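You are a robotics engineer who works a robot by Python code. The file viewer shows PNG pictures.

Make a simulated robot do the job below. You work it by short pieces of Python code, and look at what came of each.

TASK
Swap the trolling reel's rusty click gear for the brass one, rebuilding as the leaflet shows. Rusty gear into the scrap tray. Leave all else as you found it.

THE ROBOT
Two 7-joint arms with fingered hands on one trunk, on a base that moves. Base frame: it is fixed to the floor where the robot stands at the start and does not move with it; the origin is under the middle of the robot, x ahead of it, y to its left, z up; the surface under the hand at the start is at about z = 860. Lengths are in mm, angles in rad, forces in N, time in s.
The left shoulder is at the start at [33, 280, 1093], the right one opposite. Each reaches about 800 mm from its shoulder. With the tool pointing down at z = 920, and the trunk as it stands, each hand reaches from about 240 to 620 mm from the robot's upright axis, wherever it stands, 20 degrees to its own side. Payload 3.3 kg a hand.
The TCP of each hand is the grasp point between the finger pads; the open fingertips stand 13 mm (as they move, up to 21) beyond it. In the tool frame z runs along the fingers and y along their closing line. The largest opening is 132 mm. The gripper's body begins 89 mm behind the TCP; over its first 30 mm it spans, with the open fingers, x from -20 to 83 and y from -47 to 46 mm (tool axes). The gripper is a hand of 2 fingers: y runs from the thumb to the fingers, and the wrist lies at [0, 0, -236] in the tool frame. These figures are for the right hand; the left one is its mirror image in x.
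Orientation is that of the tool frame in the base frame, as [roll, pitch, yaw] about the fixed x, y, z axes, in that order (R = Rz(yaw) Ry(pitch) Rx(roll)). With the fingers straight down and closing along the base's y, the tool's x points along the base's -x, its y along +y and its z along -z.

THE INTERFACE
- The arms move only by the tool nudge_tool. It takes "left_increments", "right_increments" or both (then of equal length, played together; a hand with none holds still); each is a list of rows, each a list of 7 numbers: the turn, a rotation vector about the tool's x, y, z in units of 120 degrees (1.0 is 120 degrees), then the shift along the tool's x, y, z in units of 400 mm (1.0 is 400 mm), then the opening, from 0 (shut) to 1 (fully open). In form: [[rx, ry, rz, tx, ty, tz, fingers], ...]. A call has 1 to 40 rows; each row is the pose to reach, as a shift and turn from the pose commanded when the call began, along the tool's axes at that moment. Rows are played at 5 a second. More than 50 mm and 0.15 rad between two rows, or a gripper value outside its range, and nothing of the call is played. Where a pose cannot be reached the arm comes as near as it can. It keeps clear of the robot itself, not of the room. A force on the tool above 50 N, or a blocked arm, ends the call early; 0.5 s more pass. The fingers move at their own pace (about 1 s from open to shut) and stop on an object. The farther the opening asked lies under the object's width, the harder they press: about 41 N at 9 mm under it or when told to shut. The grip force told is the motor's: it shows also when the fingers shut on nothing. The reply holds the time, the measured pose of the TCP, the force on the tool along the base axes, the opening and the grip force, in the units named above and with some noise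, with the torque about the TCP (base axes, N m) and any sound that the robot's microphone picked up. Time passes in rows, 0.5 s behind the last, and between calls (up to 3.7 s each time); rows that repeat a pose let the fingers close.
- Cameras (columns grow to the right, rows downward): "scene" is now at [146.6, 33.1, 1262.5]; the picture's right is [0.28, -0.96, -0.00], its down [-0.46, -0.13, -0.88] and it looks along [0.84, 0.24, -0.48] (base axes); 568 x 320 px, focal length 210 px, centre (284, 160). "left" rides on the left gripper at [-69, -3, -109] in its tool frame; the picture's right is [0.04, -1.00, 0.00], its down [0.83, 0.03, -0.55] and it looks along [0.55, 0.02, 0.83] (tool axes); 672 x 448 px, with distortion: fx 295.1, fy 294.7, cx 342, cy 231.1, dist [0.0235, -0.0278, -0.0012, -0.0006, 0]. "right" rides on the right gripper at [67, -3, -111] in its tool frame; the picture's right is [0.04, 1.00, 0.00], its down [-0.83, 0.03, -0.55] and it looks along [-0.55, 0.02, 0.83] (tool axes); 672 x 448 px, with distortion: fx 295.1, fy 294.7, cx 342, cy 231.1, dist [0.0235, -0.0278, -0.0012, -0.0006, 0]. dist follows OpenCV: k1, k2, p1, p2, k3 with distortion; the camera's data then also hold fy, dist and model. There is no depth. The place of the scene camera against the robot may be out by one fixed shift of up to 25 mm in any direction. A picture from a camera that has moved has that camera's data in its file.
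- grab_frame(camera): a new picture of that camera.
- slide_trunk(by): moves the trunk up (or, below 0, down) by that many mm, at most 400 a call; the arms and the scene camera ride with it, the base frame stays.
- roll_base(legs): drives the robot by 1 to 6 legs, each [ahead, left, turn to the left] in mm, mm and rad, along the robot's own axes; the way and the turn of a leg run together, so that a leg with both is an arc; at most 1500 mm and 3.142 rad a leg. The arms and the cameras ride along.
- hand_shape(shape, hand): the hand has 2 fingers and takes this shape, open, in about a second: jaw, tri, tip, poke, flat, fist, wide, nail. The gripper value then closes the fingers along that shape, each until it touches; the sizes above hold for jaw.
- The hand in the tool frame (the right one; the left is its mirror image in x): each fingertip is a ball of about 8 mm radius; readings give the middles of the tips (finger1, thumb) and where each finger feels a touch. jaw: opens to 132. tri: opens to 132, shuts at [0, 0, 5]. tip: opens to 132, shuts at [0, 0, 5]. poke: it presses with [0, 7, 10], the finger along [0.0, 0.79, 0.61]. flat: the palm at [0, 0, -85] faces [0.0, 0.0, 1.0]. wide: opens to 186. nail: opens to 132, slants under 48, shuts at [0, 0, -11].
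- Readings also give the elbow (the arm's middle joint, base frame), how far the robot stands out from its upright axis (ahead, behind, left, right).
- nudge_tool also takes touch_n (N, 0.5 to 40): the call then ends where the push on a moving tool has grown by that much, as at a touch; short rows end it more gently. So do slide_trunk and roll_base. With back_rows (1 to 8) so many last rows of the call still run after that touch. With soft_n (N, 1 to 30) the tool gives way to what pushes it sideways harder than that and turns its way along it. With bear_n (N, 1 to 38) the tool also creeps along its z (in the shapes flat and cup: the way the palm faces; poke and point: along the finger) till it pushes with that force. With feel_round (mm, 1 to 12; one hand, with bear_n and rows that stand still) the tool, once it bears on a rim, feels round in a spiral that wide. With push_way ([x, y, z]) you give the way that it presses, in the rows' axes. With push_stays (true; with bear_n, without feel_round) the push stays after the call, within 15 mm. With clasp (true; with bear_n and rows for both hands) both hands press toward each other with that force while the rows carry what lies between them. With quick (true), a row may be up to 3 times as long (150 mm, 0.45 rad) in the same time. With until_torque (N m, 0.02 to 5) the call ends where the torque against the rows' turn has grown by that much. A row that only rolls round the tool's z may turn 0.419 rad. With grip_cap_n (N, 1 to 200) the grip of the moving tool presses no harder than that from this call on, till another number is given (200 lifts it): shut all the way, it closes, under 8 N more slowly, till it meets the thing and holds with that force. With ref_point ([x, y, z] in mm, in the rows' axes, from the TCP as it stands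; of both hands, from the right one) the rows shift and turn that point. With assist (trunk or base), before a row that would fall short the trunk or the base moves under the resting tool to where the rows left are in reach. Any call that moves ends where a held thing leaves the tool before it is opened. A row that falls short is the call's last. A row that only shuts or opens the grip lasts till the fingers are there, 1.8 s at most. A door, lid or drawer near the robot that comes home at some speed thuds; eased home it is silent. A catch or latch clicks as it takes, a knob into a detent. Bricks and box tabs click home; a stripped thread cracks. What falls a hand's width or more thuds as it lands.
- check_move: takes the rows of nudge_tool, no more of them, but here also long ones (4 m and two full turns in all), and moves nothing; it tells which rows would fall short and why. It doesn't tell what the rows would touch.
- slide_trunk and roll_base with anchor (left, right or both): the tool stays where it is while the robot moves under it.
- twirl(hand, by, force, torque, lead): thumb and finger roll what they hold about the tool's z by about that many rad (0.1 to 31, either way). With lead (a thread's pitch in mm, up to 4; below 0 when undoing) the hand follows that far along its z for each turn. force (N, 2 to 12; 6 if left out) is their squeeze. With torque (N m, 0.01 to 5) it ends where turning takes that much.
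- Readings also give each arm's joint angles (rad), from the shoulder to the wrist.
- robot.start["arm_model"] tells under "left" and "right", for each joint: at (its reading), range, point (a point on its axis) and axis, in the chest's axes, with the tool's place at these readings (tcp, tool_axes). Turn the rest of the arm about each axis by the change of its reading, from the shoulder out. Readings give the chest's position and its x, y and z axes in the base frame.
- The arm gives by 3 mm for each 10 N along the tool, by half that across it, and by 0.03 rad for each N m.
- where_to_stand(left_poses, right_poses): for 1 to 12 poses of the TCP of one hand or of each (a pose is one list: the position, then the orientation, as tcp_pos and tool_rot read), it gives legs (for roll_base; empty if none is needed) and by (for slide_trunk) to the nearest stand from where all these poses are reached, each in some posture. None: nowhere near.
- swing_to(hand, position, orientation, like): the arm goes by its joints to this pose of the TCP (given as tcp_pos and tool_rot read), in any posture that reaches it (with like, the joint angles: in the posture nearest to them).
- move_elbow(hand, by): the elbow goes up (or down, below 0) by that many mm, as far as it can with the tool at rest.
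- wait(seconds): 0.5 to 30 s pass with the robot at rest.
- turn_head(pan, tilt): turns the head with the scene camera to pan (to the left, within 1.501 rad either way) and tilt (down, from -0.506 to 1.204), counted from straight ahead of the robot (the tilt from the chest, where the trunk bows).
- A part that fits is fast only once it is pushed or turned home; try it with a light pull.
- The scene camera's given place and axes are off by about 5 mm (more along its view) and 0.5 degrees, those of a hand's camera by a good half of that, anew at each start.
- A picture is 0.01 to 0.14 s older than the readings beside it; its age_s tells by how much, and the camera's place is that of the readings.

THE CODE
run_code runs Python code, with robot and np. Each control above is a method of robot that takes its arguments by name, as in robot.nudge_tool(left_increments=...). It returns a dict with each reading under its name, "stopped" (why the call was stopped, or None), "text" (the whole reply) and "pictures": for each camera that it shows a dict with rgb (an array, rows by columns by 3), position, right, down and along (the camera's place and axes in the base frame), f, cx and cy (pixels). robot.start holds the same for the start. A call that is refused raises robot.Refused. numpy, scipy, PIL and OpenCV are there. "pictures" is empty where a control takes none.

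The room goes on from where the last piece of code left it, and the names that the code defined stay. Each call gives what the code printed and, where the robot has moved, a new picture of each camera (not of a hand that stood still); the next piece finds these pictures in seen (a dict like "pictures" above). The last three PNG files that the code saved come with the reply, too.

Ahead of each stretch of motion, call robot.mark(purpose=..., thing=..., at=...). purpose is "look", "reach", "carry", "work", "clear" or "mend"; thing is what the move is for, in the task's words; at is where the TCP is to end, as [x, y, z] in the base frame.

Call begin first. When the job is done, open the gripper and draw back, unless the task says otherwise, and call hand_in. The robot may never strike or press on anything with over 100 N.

Request:
begin()

```text
The code runs in /workdir/runs/start0.
clock: 0.0
left_tcp_pos: [420.4, 288.5, 1072.7]
left_tool_rot: [3.141, 0.0, -3.141]
left_wrist_force: [0.0, 0.3, -0.3]
left_moment: [-0.02, -0.01, 0.0]
left_gripper_width: 131.8
left_finger_force: 0.1
left_shape: jaw
left_fingertips: [[0.4, 74.6, 5.2], [-0.2, -75.0, 5.5]]
left_joint angles: [2.669, 0.22, -2.496, 1.288, -1.459, 1.091, -2.513]
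left_elbow: [199.7, 328.4, 1328.3]
right_tcp_pos: [396.4, -102.0, 1037.3]
right_tool_rot: [-3.139, -0.002, 3.142]
right_wrist_force: [-0.1, -0.4, -0.8]
right_moment: [0.01, -0.01, 0.0]
right_gripper_width: 132.0
right_finger_force: 0.0
right_shape: jaw
right_fingertips: [[0.2, 74.4, 4.2], [-0.3, -73.7, 4.6]]
right_joint angles: [2.501, -0.024, -2.0, 1.29, -1.463, 0.944, 1.166]
right_elbow: [229.3, -250.1, 1306.3]
trunk travel left (down, up): [-375.0, 386.0]
robot x, y, heading: [0.3, 1.3, 0.001]
stands out: [511.0, 280.0, 401.0, 339.0]
chest position: [17.8, 0.2, 1092.2]
chest axes: [[0.9977, -0.0001, -0.0674], [0.0, 1.0, -0.0008], [0.0674, 0.0008, 0.9977]]
head pan, tilt: [0.281, 0.494]
at 0 s; pictures: scene, right, left
```

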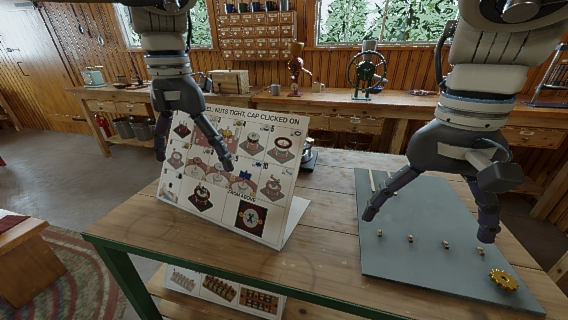

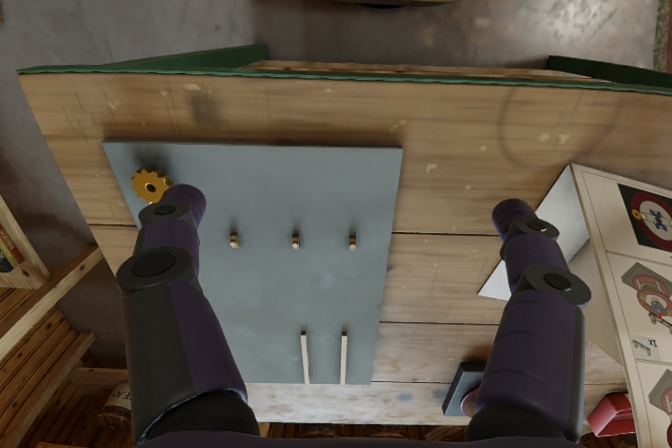

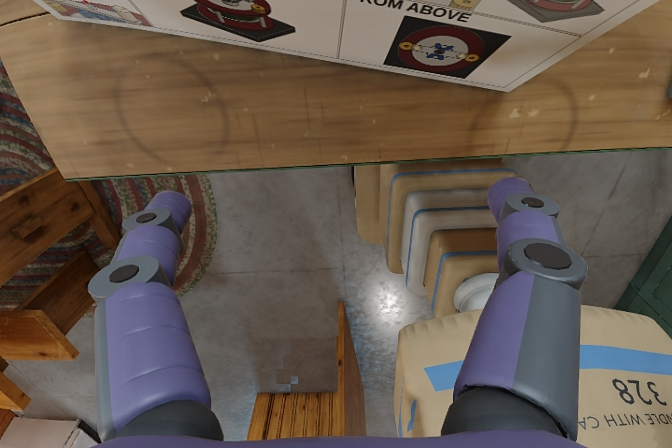

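```python
import numpy as np, cv2, os
from PIL import Image
print(os.getcwd())
print(robot.start.keys())
for k,p in robot.start['pictures'].items():
    print(k,{a:(b if a!='rgb' else b.shape) for a,b in p.items()})
def up(p,name,box=None,s=3):
    im=p['rgb'] if isinstance(p,dict) else p
    if box: im=im[box[1]:box[3],box[0]:box[2]]
    im=cv2.resize(np.ascontiguousarray(im),None,fx=s,fy=s,interpolation=cv2.INTER_CUBIC)
    Image.fromarray(im).save(name)
P=robot.start['pictures']
up(P['scene'],'a.png',(140,90,340,270),6)
up(P['scene'],'b.png',None,3)
print(robot.start['arm_model'])
```

```text
/workdir/runs/start0
dict_keys(['stopped', 'text', 'clock', 'left_tcp_pos', 'left_tool_rot', 'left_wrist_force', 'left_moment', 'left_gripper_width', 'left_finger_force', 'left_shape', 'left_fingertips', 'left_joint angles', 'left_elbow', 'right_tcp_pos', 'right_tool_rot', 'right_wrist_force', 'right_moment', 'right_gripper_width', 'right_finger_force', 'right_shape', 'right_fingertips', 'right_joint angles', 'right_elbow', 'trunk travel left (down, up)', 'robot x, y, heading', 'stands out', 'chest position', 'chest axes', 'head pan, tilt', 'pictures', 'arm_model'])
scene {'position': array([ 146.6,   33.1, 1262.5]), 'right': array([ 2.767e-01, -9.610e-01, -4.000e-04]), 'down': array([-0.4592, -0.1319, -0.8785]), 'along': array([ 0.8441,  0.2432, -0.4778]), 'f': 209.5, 'cx': 284.0, 'cy': 160.0, 'age_s': 0.024, 'rgb': (320, 568, 3)}
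right {'position': array([ 329.4, -104.4, 1147.2]), 'right': array([-0.0414,  0.9992, -0.0027]), 'down': array([0.8335, 0.036 , 0.5514]), 'along': array([ 0.551 ,  0.0206, -0.8342]), 'f': 295.1, 'cx': 342.0, 'cy': 231.1, 'fy': 294.7, 'dist': array([ 0.0235, -0.0278, -0.0012, -0.0006,  0.    ]), 'model': 'radial', 'age_s': 0.029, 'rgb': (448, 672, 3)}
left {'position': array([ 489.4,  285.7, 1181.6]), 'right': array([-4.000e-02, -9.992e-01,  5.000e-04]), 'down': array([-0.8315,  0.0336,  0.5544]), 'along': array([-0.5541,  0.0217, -0.8322]), 'f': 295.1, 'cx': 342.0, 'cy': 231.1, 'fy': 294.7, 'dist': array([ 0.0235, -0.0278, -0.0012, -0.0006,  0.    ]), 'model': 'radial', 'age_s': 0.039, 'rgb': (448, 672, 3)}
{'left': {'at': [2.66896, 0.21956, -2.49547, 1.28788, -1.45875, 1.09101, -2.5138], 'range': [[-1.15192, 2.96706], [-0.40143, 2.56563], [-2.56563, 2.56563], [0.03491, 2.51327], [-1.46608, 1.46608], [-2.00713, 2.00713], [-3.00197, 3.00197]], 'point': [[15.7, 213.3, 0.9], [15.6, 279.4, 1.0], [54.2, 298.4, 77.0], [165.9, 326.0, 247.6], [342.9, 236.9, 275.0], [382.0, 287.7, 245.0], [385.8, 287.8, 190.2]], 'axis': [[0.0001, -1.0, -0.0008], [-0.8921, -0.0004, 0.4518], [-0.4409, -0.2172, -0.8709], [0.4586, 0.7796, -0.4266], [-0.2079, -0.3726, -0.9044], [-0.8073, 0.5874, -0.0564], [-0.0705, -0.0011, 0.9975]], 'slides': [False, False, False, False, False, False, False], 'tcp': [398.6, 288.0, 9.3], 'tool_axes': [[-0.9975, 0.0001, -0.0705], [0.0001, 1.0, 0.0011], [0.0705, 0.0011, -0.9975]]}, 'right': {'at': [2.50123, -0.02356, -2.0005, 1.2891, -1.46259, 0.94387, 1.16658], 'range': [[-1.15192, 2.96706], [-0.40143, 2.56563], [-2.56563, 2.56563], [0.03491, 2.51327], [-1.46608, 1.46608], [-2.00713, 2.00713], [-3.00197, 3.00197]], 'point': [[15.7, -215.0, 0.6], [15.7, -281.0, 0.5], [67.6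, -279.0, 70.8], [197.8, -248.6, 227.2], [305.5, -81.0, 245.1], [360.9, -103.5, 207.4], [364.8, -103.5, 152.5]], 'axis': [[0.0001, -1.0, -0.0008], [0.8042, 0.0005, -0.5944], [0.5942, 0.023, 0.804], [-0.7369, 0.4161, 0.5327], [0.4812, -0.2306, 0.8457], [0.3924, 0.9194, 0.0274], [0.0701, -0.0002, -0.9975]], 'slides': [False, False, False, False, False, False, False], 'tcp': [377.5, -103.6, -28.4], 'tool_axes': [[-0.9975, 0.0001, -0.0701], [0.0001, 1.0, -0.0002], [0.0701, -0.0002, -0.9975]]}}
at 0 s; pictures: a.png, b.png
```

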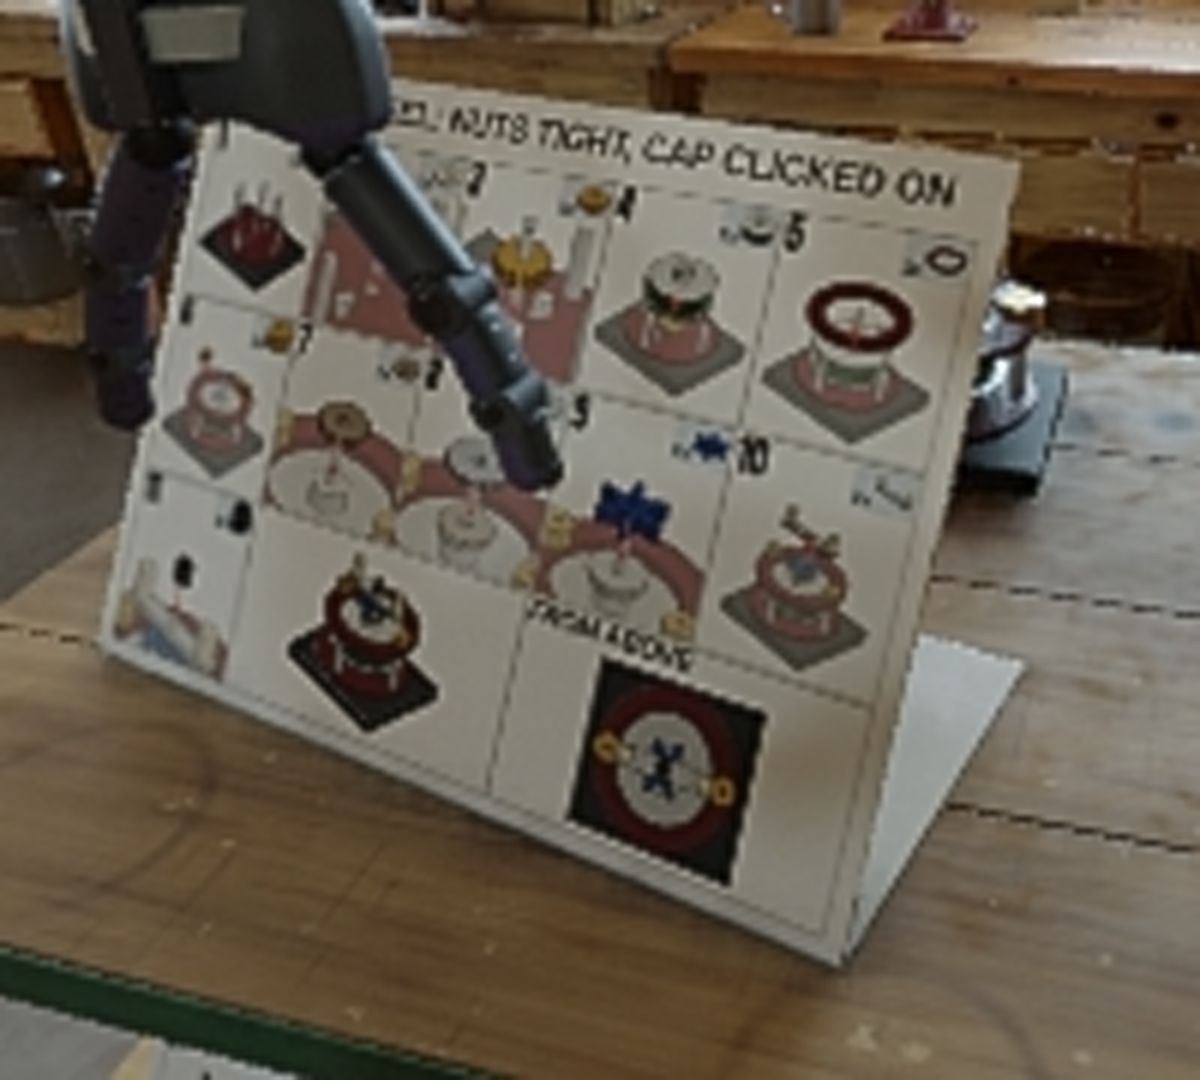

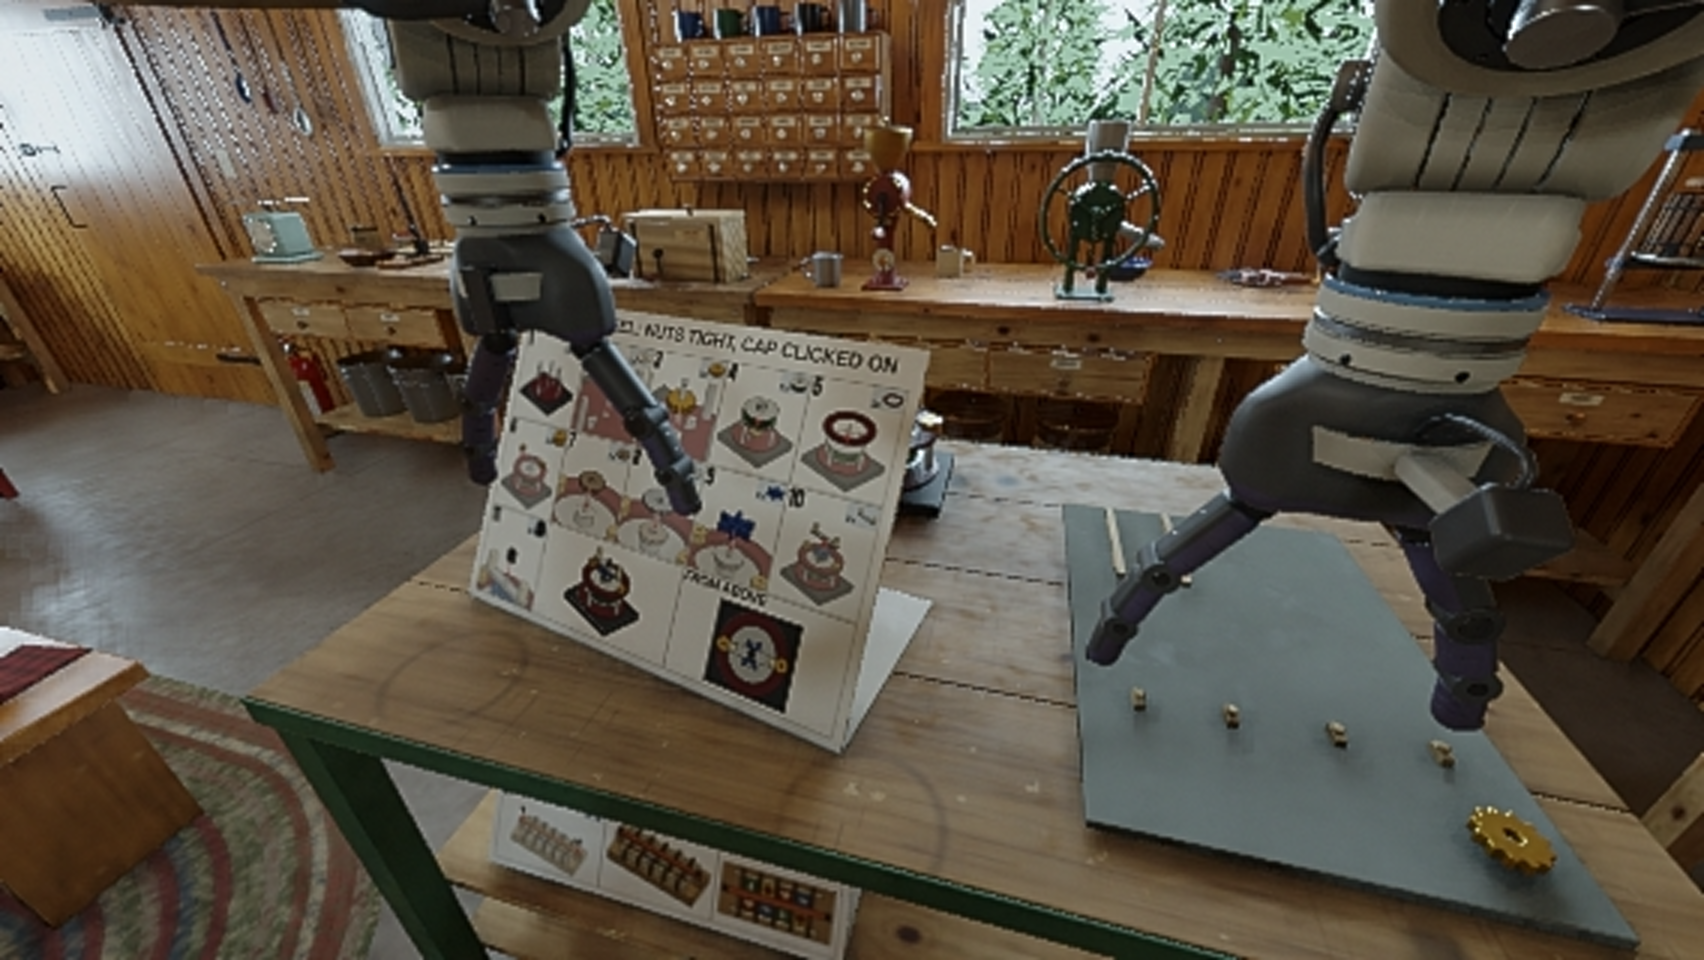

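```python
from scipy.spatial.transform import Rotation as Rot
np.set_printoptions(precision=3,suppress=True,linewidth=150)
def Kof(p): return np.array([[p['f'],0,p['cx']],[0,p.get('fy',p['f']),p['cy']],[0,0,1.]])
def Rof(p): return np.stack([p['right'],p['down'],p['along']],1)
def ray(p,u,v):
    if 'dist' in p:
        n=cv2.undistortPoints(np.array([[[u,v]]],float),Kof(p),np.array(p['dist']))[0,0]
    else: n=[(u-p['cx'])/p['f'],(v-p['cy'])/p['f']]
    d=Rof(p)@np.array([n[0],n[1],1]); return d/np.linalg.norm(d)
def onz(p,u,v,z):
    d=ray(p,u,v); o=np.array(p['position']); return o+d*(z-o[2])/d[2]
def proj(p,X):
    X=np.atleast_2d(np.array(X,float)); c=(X-np.array(p['position']))@Rof(p)
    r,_=cv2.projectPoints(c,np.zeros(3),np.zeros(3),Kof(p),np.array(p.get('dist',np.zeros(5)),float))
    return r[:,0]
def tri(obs):
    A=np.zeros((3,3));b=np.zeros(3)
    for p,u,v in obs:
        d=ray(p,u,v);M=np.eye(3)-np.outer(d,d);A+=M;b+=M@np.array(p['position'])
    X=np.linalg.solve(A,b)
    return X,[np.linalg.norm(np.cross(X-np.array(p['position']),ray(p,u,v))) for p,u,v in obs]
S,Rr,L=P['scene'],P['right'],P['left']
print('table corners',onz(S,82,234,860),onz(Rr,18,70,860),onz(Rr,672,87,860),onz(L,64,179,860),onz(L,672,147,860))
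print('mat',[onz(Rr,*q,865) for q in [(103,142),(403,148),(372,383)]],[onz(S,*q,865) for q in [(362,274),(545,314),(354,168),(445,177)]])
print('gear',tri([(Rr,150,185),(S,504,279)]))
for a,b in [((353,241),(379.5,233)),((296,241),(410.5,238)),((234,241),(445.5,244))]: print('peg',tri([(Rr,*a),(S,*b)]))
print('leaflet',onz(S,280,250,860),onz(S,157,198,860),onz(S,311,200,860),onz(Rr,571,164,860),onz(Rr,479,295,860),onz(L,505,92,860))
print('reel base',onz(S,313,172,860),onz(Rr,461,363,870),onz(Rr,443,415,870))
print('tray',onz(Rr,612,395,880),onz(Rr,590,425,880))
print('far edge',onz(S,330,149,860),onz(S,400,154,860),onz(Rr,350,424,860))
up(Rr,'a.png',(400,300,672,448),5)
up(L,'b.png',(40,0,672,130),2.5)
```

```text
table corners [358.706 607.023 860.   ] [ 361.988 -388.917  860.   ] [350.797 194.194 860.   ] [361.362 616.54  860.   ] [373.167 -80.895 860.   ]
mat [array([ 423.905, -329.546,  865.   ]), array([417.285, -42.666, 865.   ]), array([829.026, -32.406, 865.   ])] [array([436.515, -44.392, 865.   ]), array([ 447.631, -338.559,  865.   ]), array([860.821, -31.353, 865.   ]), array([ 884.22 , -333.024,  865.   ])]
gear (array([ 426.106, -237.99 ,  949.925]), [np.float64(1.7871533607565613), np.float64(1.7871533607566599)])
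peg (array([513.046, -81.744, 898.96 ]), [np.float64(7.825934727931053), np.float64(7.825934727931057)])
peg (array([ 504.708, -138.528,  912.239]), [np.float64(7.2544685212178885), np.float64(7.254468521217995)])
peg (array([ 490.895, -190.837,  931.191]), [np.float64(5.88617271298915), np.float64(5.886172712989162)])
leaflet [448.548 129.53  860.   ] [521.4   539.833 860.   ] [640.438  91.808 860.   ] [428.147 130.438 860.   ] [615.059  92.508 860.   ] [434.573 125.639 860.   ]
reel base [798.997 111.301 860.   ] [755.991 101.943 870.   ] [924.74  112.272 870.   ]
tray [829.988 388.407 880.   ] [941.829 407.388 880.   ]
far edge [1012.608   69.567  860.   ] [1044.689 -220.319  860.   ] [991.904 -61.19  860.   ]
at 0 s; pictures: a.png, b.png
```

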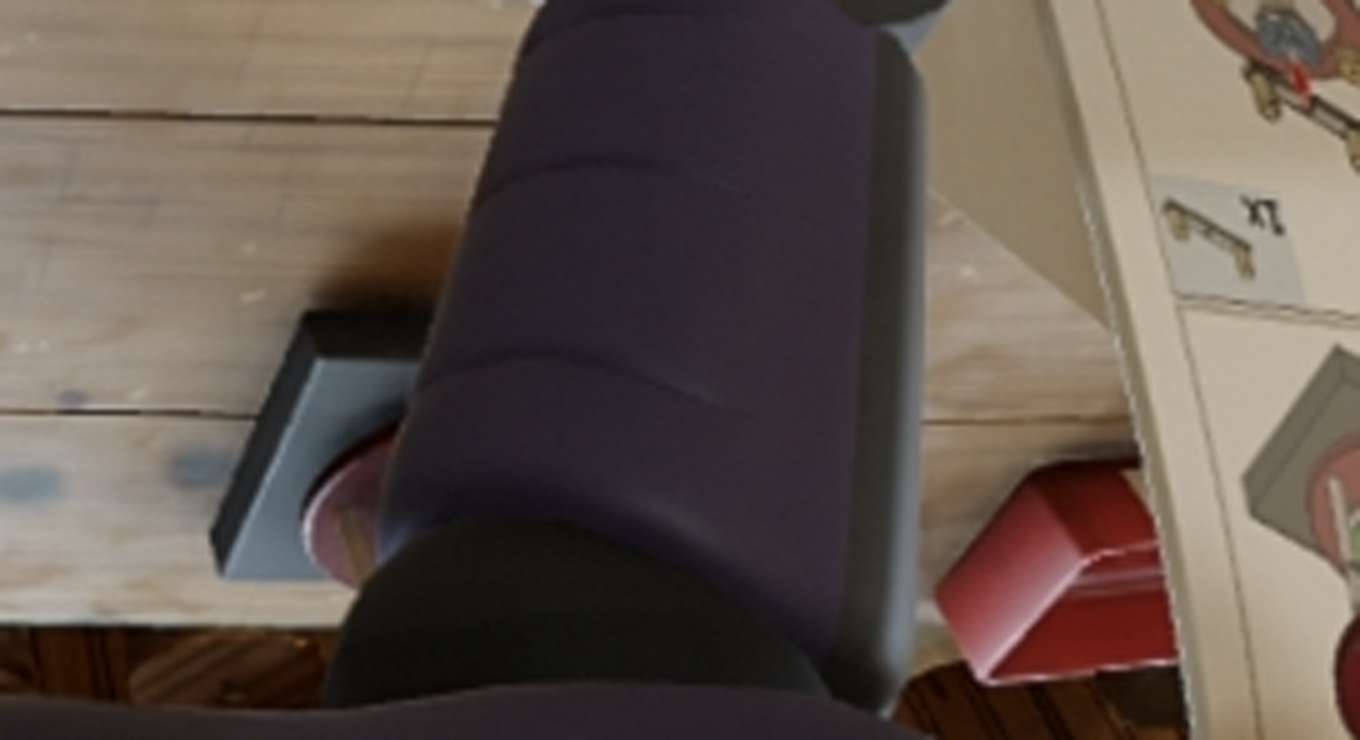

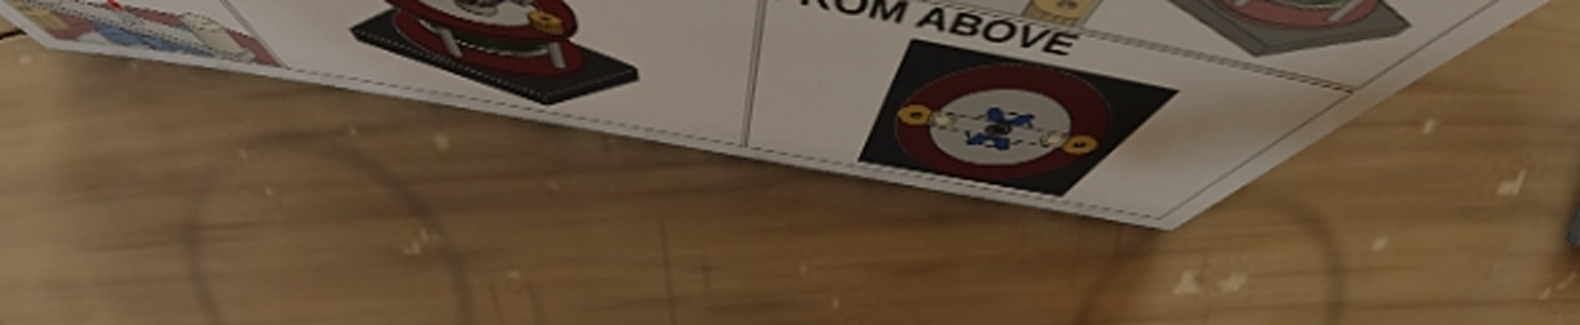

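```python
robot.mark(purpose="look",thing="way round the table",at=[396,-102,1037])
r=robot.turn_head(pan=1.15,tilt=0.6)
pl=robot.grab_frame(camera='scene')['pictures']['scene']
r=robot.turn_head(pan=-0.95,tilt=0.6)
pr=robot.grab_frame(camera='scene')['pictures']['scene']
up(pl,'a.png',None,2.5);up(pr,'b.png',None,2.5)
print(r['text'])
```

```text
clock: 4.0
left_tcp_pos: [420.4, 288.3, 1072.6]
left_tool_rot: [-3.141, -0.001, -3.141]
left_wrist_force: [0.4, -0.1, 0.3]
left_moment: [0.0, 0.03, -0.01]
left_gripper_width: 131.8
left_finger_force: 0.1
left_shape: jaw
left_fingertips: [[0.4, 74.6, 5.2], [-0.2, -75.0, 5.5]]
left_joint angles: [2.669, 0.218, -2.496, 1.286, -1.459, 1.093, -2.515]
left_elbow: [199.7, 328.4, 1328.3]
right_tcp_pos: [396.2, -102.0, 1037.4]
right_tool_rot: [-3.139, -0.002, 3.142]
right_wrist_force: [0.2, 0.8, -0.5]
right_moment: [0.03, -0.01, -0.01]
right_gripper_width: 132.0
right_finger_force: 0.1
right_shape: jaw
right_fingertips: [[0.2, 74.4, 4.2], [-0.3, -73.7, 4.6]]
right_joint angles: [2.501, -0.024, -2.002, 1.288, -1.464, 0.946, 1.164]
right_elbow: [228.8, -245.0, 1306.3]
trunk travel left (down, up): [-375.0, 386.0]
robot x, y, heading: [0.3, 1.3, 0.001]
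stands out: [512.0, 280.0, 400.0, 339.0]
chest position: [17.8, 0.2, 1092.2]
chest axes: [[0.9977, 0.0, -0.0674], [0.0, 1.0, -0.0007], [0.0674, 0.0007, 0.9977]]
head pan, tilt: [-0.948, 0.6]
at 4 s; pictures: scene, a.png, b.png
```

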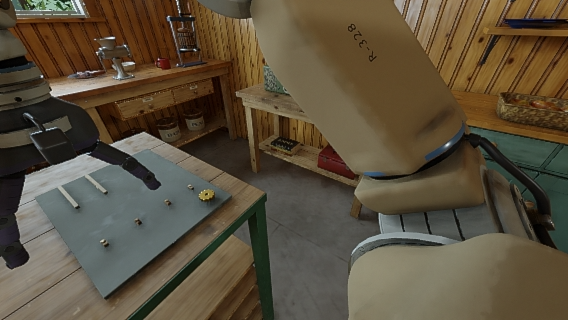

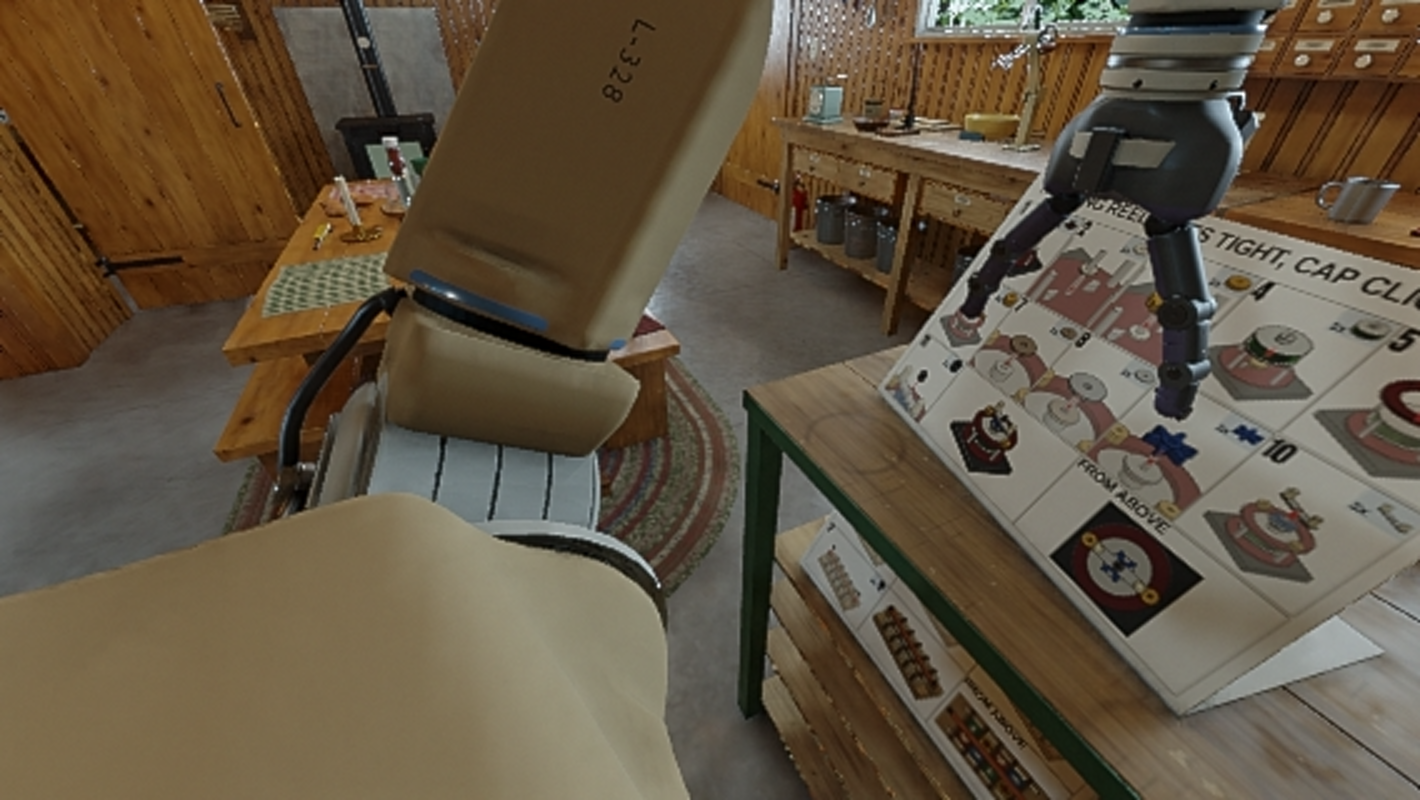

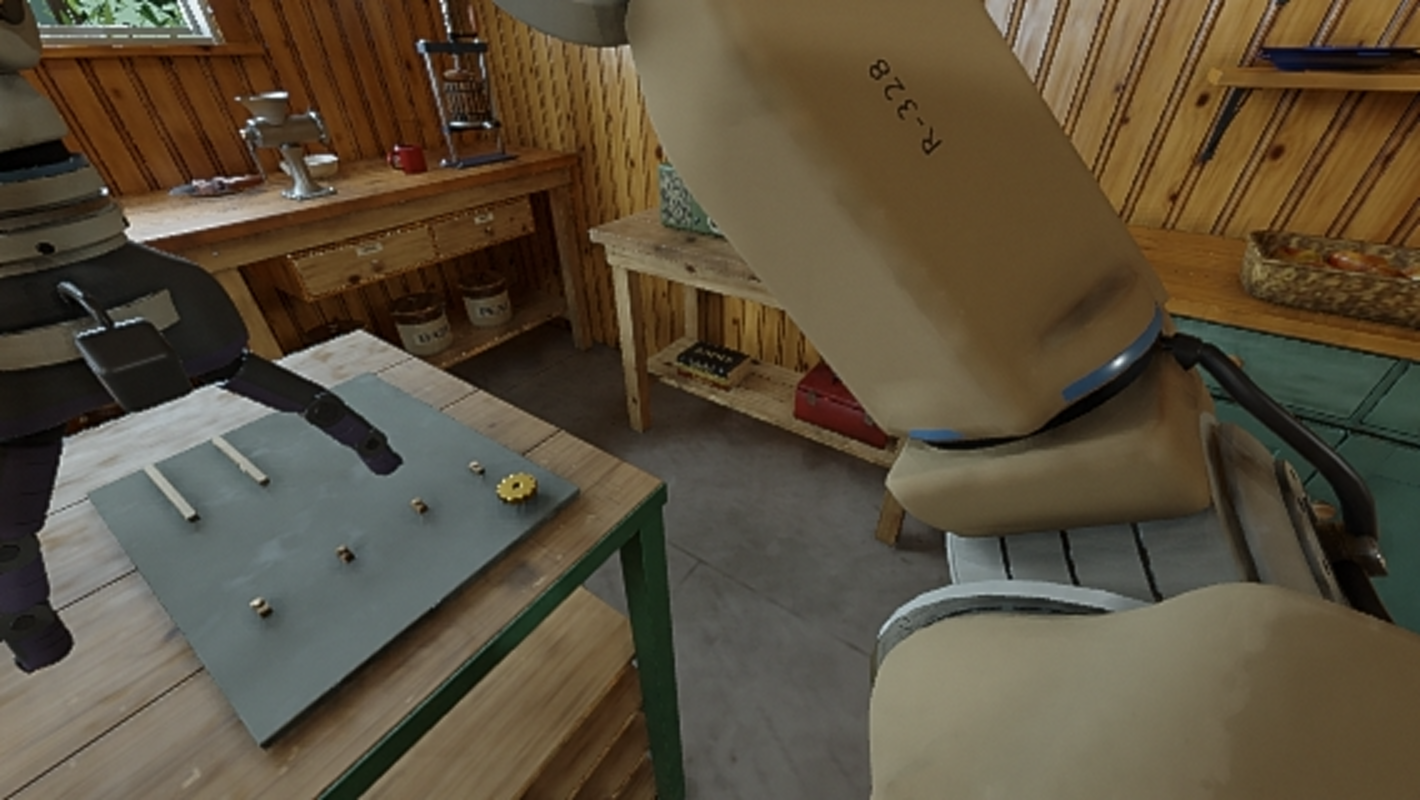

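```python
def o25(p,u,v,z): return onz(p,u/2.5,v/2.5,z)
print('R side table leg',o25(pr,638,430,0),o25(pr,888,545,0),'top corner',o25(pr,592,237,800),o25(pr,592,237,860))
print('R far bench leg',o25(pr,582,350,0),'wall',o25(pr,615,345,0))
print('our table',o25(pr,665,487,860),o25(pr,357,329,860))
print('L bench leg',o25(pl,665,440,0),o25(pl,608,450,0),'top',o25(pl,680,345,450))
print('L far bench legs',o25(pl,890,335,0),o25(pl,783,268,0), onz(S,108,157,0))
print('our leg',o25(pl,750,718,0),o25(pl,745,392,860))
print('far bench top edge',[onz(S,*q,900) for q in [(66,89),(252,98),(430,110)]])
print('bench left',[onz(S,*q,450) for q in [(49,221),(0,209),(0,252)]],onz(S,68,272,0),onz(S,15,307,0))
down=[np.pi,0,np.pi]
for kw in [dict(right_poses=[[830,170,950]+down]),dict(right_poses=[[830,170,950]+down,[830,170,1050]+down,[540,-90,880]+down]),dict(left_poses=[[830,170,950]+down])]:
    try: print(robot.where_to_stand(**kw)['text'])
    except Exception as e: print(e)
up(pl,'a.png',(340,70,568,290),6)
```

```text
R side table leg [ 1264.045 -1238.184     0.   ] [  274.949 -1259.118     0.   ] top corner [ 1209.75  -1077.832   800.   ] [1062.007 -946.31   860.   ]
R far bench leg [ 1915.108 -1552.478     0.   ] wall [ 1820.802 -1684.111     0.   ]
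our table [ 374.131 -392.083  860.   ] [1015.497 -379.94   860.   ]
L bench leg [ 554.438 1588.922    0.   ] [ 341.913 1620.615    0.   ] top [ 592.552 1486.483  450.   ]
L far bench legs [1899.222 1917.702    0.   ] [1891.096 2971.717    0.   ] [1825.523 2891.191    0.   ]
our leg [388.045 580.76    0.   ] [361.875 619.276 860.   ]
far bench top edge [array([1582.808, 2631.705,  900.   ]), array([1707.67 ,  747.306,  900.   ]), array([1695.019, -500.412,  900.   ])]
bench left [array([ 589.914, 1454.714,  450.   ]), array([ 576.932, 1836.17 ,  450.   ]), array([ 398.293, 1433.973,  450.   ])] [ 564.293 1584.167    0.   ] [ 338.921 1631.371    0.   ]
legs: [[75.0, 75.0, 0.0], [0.0, 0.0, 1.571]]
by: 100.0
legs: [[75.0, 75.0, 0.0], [0.0, 0.0, 1.571]]
by: 100.0
legs: [[75.0, 0.0, 0.0], [0.0, 0.0, -1.047]]
by: 100.0
at 4 s; pictures: scene, a.png
```

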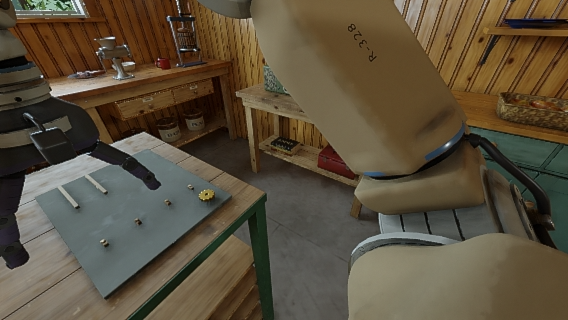

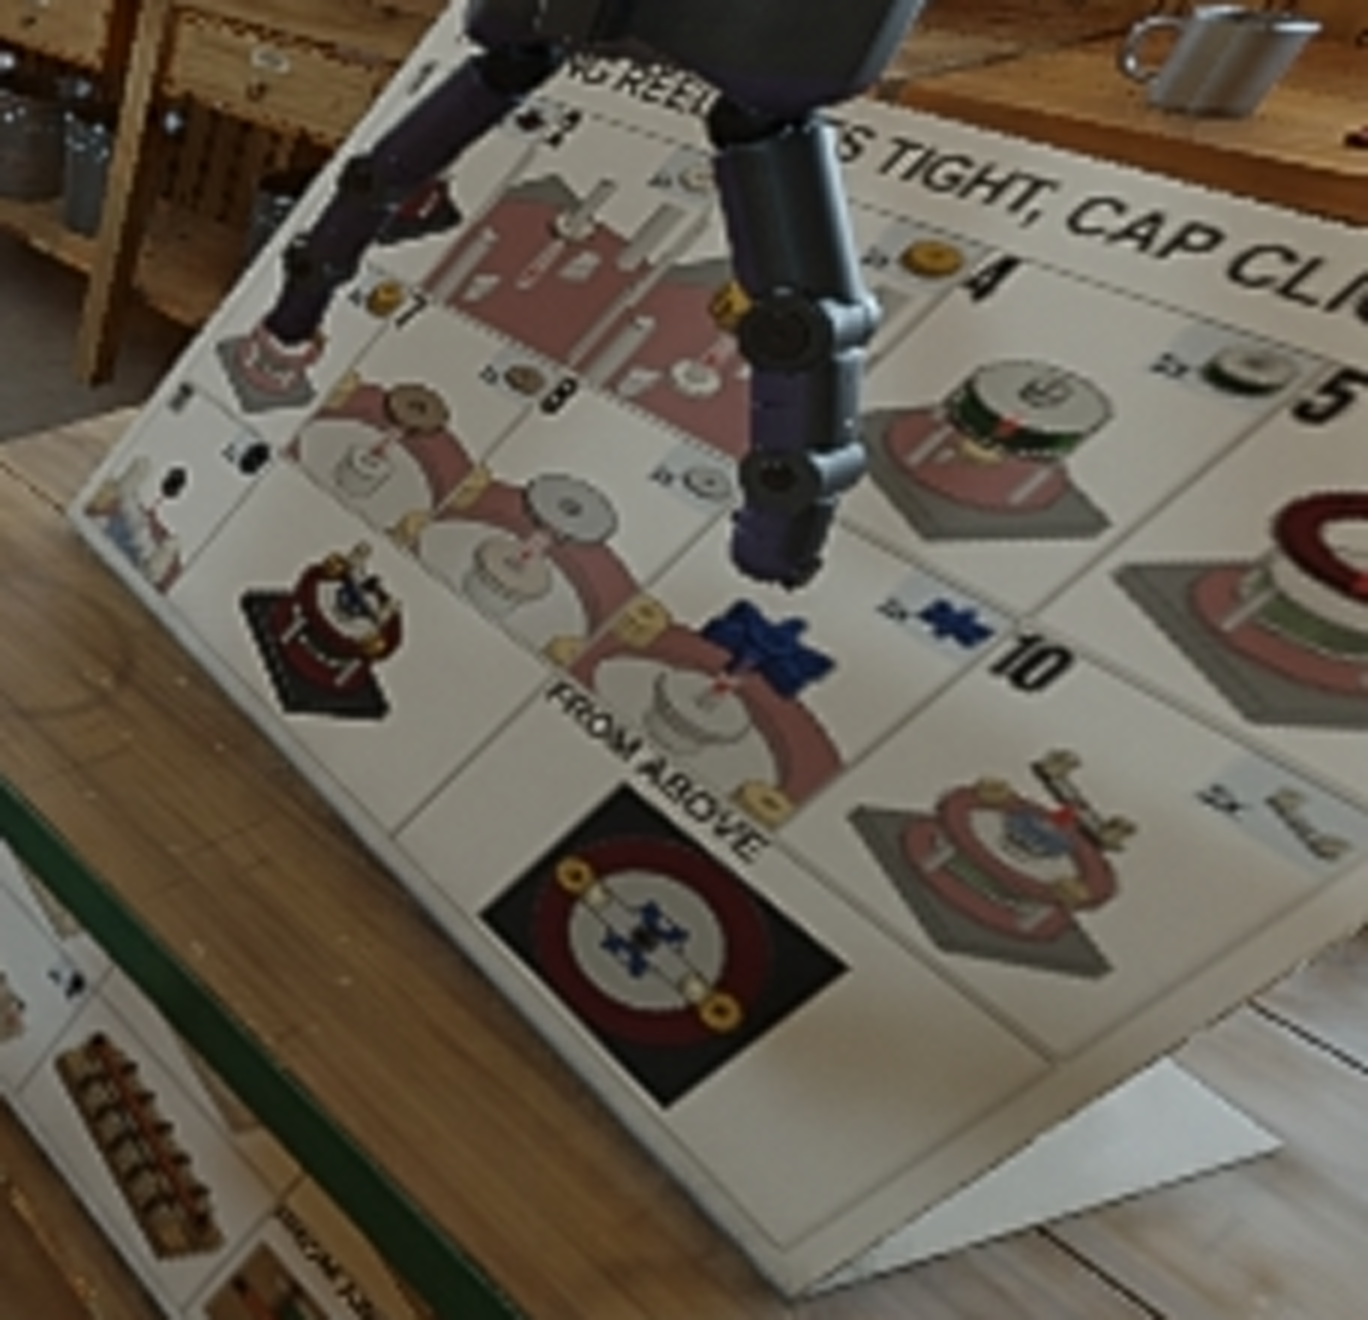

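```python
from scipy.optimize import least_squares
AM=robot.start['arm_model']
def fk(side,q,allp=False):
    m=AM[side]; R=np.eye(3); t=np.zeros(3); pts=[]
    for i in range(7):
        a=np.array(m['axis'][i]);a=a/np.linalg.norm(a);p=np.array(m['point'][i])
        pts.append(R@p+t)
        Ri=Rot.from_rotvec(a*(q[i]-m['at'][i])).as_matrix()
        t=R@(p-Ri@p)+t; R=R@Ri
    T=np.array(m['tool_axes']).T
    if allp: return R@np.array(m['tcp'])+t,R@T,pts
    return R@np.array(m['tcp'])+t,R@T
def chest_of(bx,by,h,dz=0):
    Rz=Rot.from_euler('z',h).as_matrix()
    Rc=np.array(robot.start['chest axes']).T
    return np.array([bx,by,0])+Rz@np.array([17.5,-1,1092.2+dz]),Rz@Rc
def ik(side,pos,R,chest,q0=None,tries=4):
    c,Rc=chest; p=Rc.T@(np.array(pos)-c); Rt=Rc.T@R
    rg=np.array(AM[side]['range']); best=None; rs=np.random.RandomState(0)
    for k in range(tries):
        q=np.array(q0 if (q0 is not None and k==0) else (AM[side]['at'] if k==0 else rs.uniform(rg[:,0],rg[:,1])),float)
        q=np.clip(q,rg[:,0]+.02,rg[:,1]-.02)
        def f(q):
            a,b=fk(side,q); return np.r_[(a-p)/200,Rot.from_matrix(Rt.T@b).as_rotvec()]
        s=least_squares(f,q,bounds=(rg[:,0]+.01,rg[:,1]-.01),max_nfev=60)
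        e=np.linalg.norm(s.fun)
        if best is None or e<best[0]: best=(e,s.x)
        if e<2e-3: break
    return best
def Rdown(yaw,tilt=0):
    # yaw: azimuth of tool x ; tilt: fingers lean toward tool +x
    x=np.array([np.cos(yaw),np.sin(yaw),0]);z=np.array([0,0,-1.]);y=np.cross(z,x)
    return np.stack([x,y,z],1)@Rot.from_euler('y',tilt).as_matrix()
print(fk('left',AM['left']['at']))
print('pegs',[onz(pr,u/2.5,v/2.5,875) for u,v in [(260,606),(345,552),(418,505),(476,467),(517,487)]],[onz(Rr,*q,875) for q in [(353,241),(296,241),(234,241),(150,185)]])
print('rails',[onz(Rr,*q,872) for q in [(345,331),(343,383),(304,331),(307,383)]])
for st in [(1295,30,np.radians(115),100),(1295,60,np.radians(125),100)]:
    ch=chest_of(*st); print(st,'shoulder',ch[0]+ch[1]@np.array([15.6,279.4,1]))
    for nm,pos,yaw,tl in [('reel lo',(840,190,900),np.pi,0),('reel hi',(840,190,1050),np.pi,0),('reel y',(840,190,950),np.pi/2,0),('peg1',(540,-85,880),np.pi,0),('peg3',(540,-222,880),np.pi,0),('peg4',(540,-290,880),np.pi,0),('rail',(765,-90,880),np.pi,0),('tray',(870,440,930),np.pi/2,0),('gear',(455,-300,880),np.pi+.4,.5)]:
        e,q=ik('left',pos,Rdown(yaw,tl),ch); print(nm,round(e,3),q)
```

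```text
(array([398.6, 288. ,   9.3]), array([[-0.998,  0.   ,  0.07 ],
       [ 0.   ,  1.   ,  0.001],
       [-0.07 ,  0.001, -0.998]]))
pegs [array([539.748, -85.399, 875.   ]), array([ 540.968, -150.869,  875.   ]), array([ 543.036, -219.715,  875.   ]), array([ 545.92 , -285.867,  875.   ]), array([ 485.54 , -292.213,  875.   ])] [array([522.082, -84.694, 875.   ]), array([ 524.874, -149.081,  875.   ]), array([ 527.923, -218.904,  875.   ]), array([ 462.433, -291.485,  875.   ])]
rails [array([683.354, -86.124, 872.   ]), array([818.869, -83.088, 872.   ]), array([ 685.915, -145.03 ,  872.   ]), array([ 821.571, -143.822,  872.   ])]
(1295, 30, np.float64(2.007128639793479), 100) shoulder [1028.683  -57.629 1191.923]
reel lo 0.001 [ 1.892  0.97  -1.863  2.087 -1.431  0.088  2.237]
reel hi 0.006 [ 2.674  0.766 -2.368  2.046 -1.281  0.619  2.21 ]
reel y 0.0 [-0.57   2.483  0.425  2.154 -0.832  0.354  0.774]
peg1 0.036 [1.699 0.874 1.679 0.827 1.454 0.124 2.565]
peg3 0.537 [ 2.957  1.819 -1.43   0.278  1.456 -1.997  2.792]
peg4 0.0 [ 2.796  1.507  2.242  0.392 -0.687  1.152  0.532]
rail 0.0 [2.058 0.475 1.767 2.309 1.031 0.027 1.523]
tray 0.009 [ 1.856 -0.102 -2.556  0.549 -1.121  0.954  0.335]
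gear 0.0 [ 0.199  0.904  1.463  0.966  0.295 -1.366 -1.858]
(1295, 60, np.float64(2.181661564992912), 100) shoulder [1047.945  -72.543 1191.923]
reel lo 0.0 [ 1.849  0.779 -1.823  1.962 -1.42   0.103  2.131]
reel hi 0.559 [ 2.028  0.49  -2.556  0.857  1.456  1.997 -2.264]
reel y 0.0 [-0.779  2.524  0.74   2.031 -1.004  0.365  0.661]
peg1 0.516 [ 1.479  0.703  2.556  0.049 -1.456  1.996  0.339]
peg3 0.0 [ 2.339  1.168  2.548  0.831 -0.124  0.994  1.187]
peg4 0.225 [2.957 1.609 1.66  0.171 0.984 1.175 1.908]
rail 0.0 [1.71  0.22  1.649 2.208 1.451 0.003 1.677]
tray 0.058 [ 1.857 -0.247 -2.556  0.54  -1.029  0.961  0.374]
gear 0.0 [-0.723  1.673  0.087  0.673 -0.736  0.246  0.805]
at 4 s; pictures: none, as the robot has not moved
```

```python
from scipy.spatial.transform import Slerp
ST=dict(robot.start); ST.update({k:v for k,v in r.items() if k not in('pictures',)})
def meas(side): return np.array(ST[side+'_tcp_pos'],float),Rot.from_euler('xyz',ST[side+'_tool_rot']).as_matrix()
CMD={s:meas(s) for s in('left','right')}
GR={'left':1.0,'right':1.0}
def upd(r,resync=()):
    ST.update({k:v for k,v in r.items() if k!='pictures'})
    for s in resync: CMD[s]=meas(s)
    return r
def brief(side='left'):
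    p,R=meas(side)
    print(side,'t',ST['clock'],'pos',p,'yaw %.1f'%np.degrees(np.arctan2(R[1,0],R[0,0])),'z',R[:,2],'F',ST[side+'_wrist_force'],'M',ST[side+'_moment'],'w',ST[side+'_gripper_width'],'gf',ST[side+'_finger_force'],'q',ST[side+'_joint angles'],'STOP' if ST['stopped'] else '',ST['stopped'] or '')
    for l in ST['text'].split('\n'):
        if not l.startswith(('clock','left_t','right_t','left_w','right_w','left_mom','right_mom','left_grip','right_grip','left_fingert','right_fingert','left_finger_f','right_finger_f','left_s','right_s','left_j','right_j','left_e','right_e','trunk t','robot x','stands out','chest','head pan','at ')): print('   |',l)
def plan(side,wps,step=40,rstep=0.13,start=None,g0=None):
    # wps: list of dict(p,R,g,step,n); returns list of (p,R,g)
    p0,R0=start or CMD[side]; g=GR[side] if g0 is None else g0; out=[]
    for w in wps:
        p1=np.array(w.get('p',p0),float); R1=w.get('R',R0); g1=w.get('g',g)
        rv=Rot.from_matrix(R0.T@R1).as_rotvec()
        n=w.get('n') or max(1,int(np.ceil(max(np.linalg.norm(p1-p0)/w.get('step',step),np.linalg.norm(rv)/w.get('rstep',rstep))-1e-6)))
        for i in range(1,n+1):
            s=i/n; out.append((p0+(p1-p0)*s,R0@Rot.from_rotvec(rv*s).as_matrix(),g+(g1-g)*s if w.get('ramp',True) else g1))
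        p0,R0,g=p1,R1,g1
    return out
def rows_of(side,path):
    p0,R0=CMD[side]
    return [[float(x) for x in np.r_[Rot.from_matrix(R0.T@R).as_rotvec()/(2*np.pi/3),R0.T@(p-p0)/400,np.clip(g,0,1)]] for p,R,g in path]
PIC={}
def play(side,path,quiet=False,**kw):
    r=robot.nudge_tool(**{side+'_increments':rows_of(side,path)},**kw); upd(r); PIC.update(r['pictures'])
    GR[side]=path[-1][2]
    if r['stopped'] or any(k in kw for k in('bear_n','soft_n')): CMD[side]=meas(side)
    else: CMD[side]=(path[-1][0],path[-1][1])
    if not quiet: brief(side)
    return r
def go(side,wps,step=40,rstep=0.13,**kw): return play(side,plan(side,wps,step,rstep),**kw)
def check(side,wps,step=40,rstep=0.13):
    t=robot.check_move(**{side+'_increments':rows_of(side,plan(side,wps,step,rstep))})['text']; print(t); return t
def grab(cam,n=1):
    ps=[robot.grab_frame(camera=cam)['pictures'][cam] for _ in range(n)]
    p=dict(ps[-1])
    if n>1:
        p['rgb']=np.mean([q['rgb'].astype(float) for q in ps],0).round().astype(np.uint8)
        for k in('position','right','down','along'): p[k]=np.mean([q[k] for q in ps],0)
    return p
D=np.radians
w=[dict(p=[400,320,1095],R=Rdown(D(265),D(8))),dict(p=[423,340,1098],R=Rdown(D(350),D(23.5)))]
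check('left',w)
```

```text
left hand would fall short: row 5, 6, 7, 8, 9, 10, 11, 12 (row 5: joint 3, 5 at its end (1 is at the shoulder); short by 4.0 mm and 0.122 rad; another posture of the arm reaches the last pose; with assist the robot looks for a place from which the rows are in reach)
left fingertips at the last pose, as now bent (base frame): [[410.0, 267.0, 1094.0], [436.0, 414.0, 1095.0]]
at 4 s; pictures: scene
```

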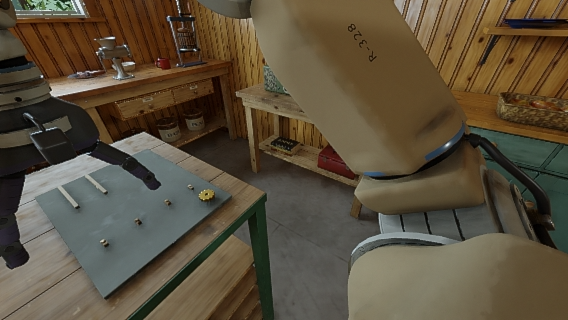

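```python
def plan(side,wps,step=40,rstep=0.13,start=None,g0=None):
    p0,R0=start or CMD[side]; g=GR[side] if g0 is None else g0; out=[]
    for w in wps:
        p1=np.array(w.get('p',p0),float); R1=w.get('R',R0); g1=w.get('g',g)
        ax=np.cross(R0[:,2],R1[:,2]); sn=np.linalg.norm(ax); ang=np.arctan2(sn,R0[:,2]@R1[:,2])
        sw=ax/sn*ang if sn>1e-9 else np.zeros(3)
        tw=Rot.from_matrix((Rot.from_rotvec(sw).as_matrix()@R0).T@R1).as_rotvec()[2]
        if 'turn' in w and np.sign(tw)!=np.sign(w['turn']): tw+=2*np.pi*np.sign(w['turn'])
        n=w.get('n') or max(1,int(np.ceil(max(np.linalg.norm(p1-p0)/w.get('step',step),np.hypot(ang,tw)/w.get('rstep',rstep))-1e-6)))
        for i in range(1,n+1):
            s=i/n; out.append((p0+(p1-p0)*s,Rot.from_rotvec(sw*s).as_matrix()@R0@Rot.from_rotvec([0,0,tw*s]).as_matrix(),g+(g1-g)*s if w.get('ramp',True) else g1))
        p0,R0,g=p1,R1,g1
    return out
w=[dict(p=[423,340,1098],R=Rdown(D(350),D(23.5)))]
t=check('left',w,rstep=.145)
if 'short' not in t:
    robot.mark(purpose="look",thing="leaflet",at=[423,340,1098])
    go('left',w,rstep=.145)
    lf1=grab('left',6); up(lf1['rgb'][::-1,::-1],'a.png',None,2.5)
```

```text
every row is in reach
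left fingertips at the last pose, as now bent (base frame): [[410.0, 267.0, 1094.0], [436.0, 414.0, 1095.0]]
left t 9.1 pos [ 422.3  339.9 1098.7] yaw -10.2 z [ 0.392 -0.07  -0.917] F [0.2, -0.5, 0.6] M [0.02, 0.0, 0.03] w 131.8 gf 0.0 q [2.82, 0.754, -2.131, 1.742, -1.442, 0.581, 0.716]  
   | left joints allow a turn about the tool's z of: [3.665, -2.269]
at 9 s; pictures: scene, left, a.png
```

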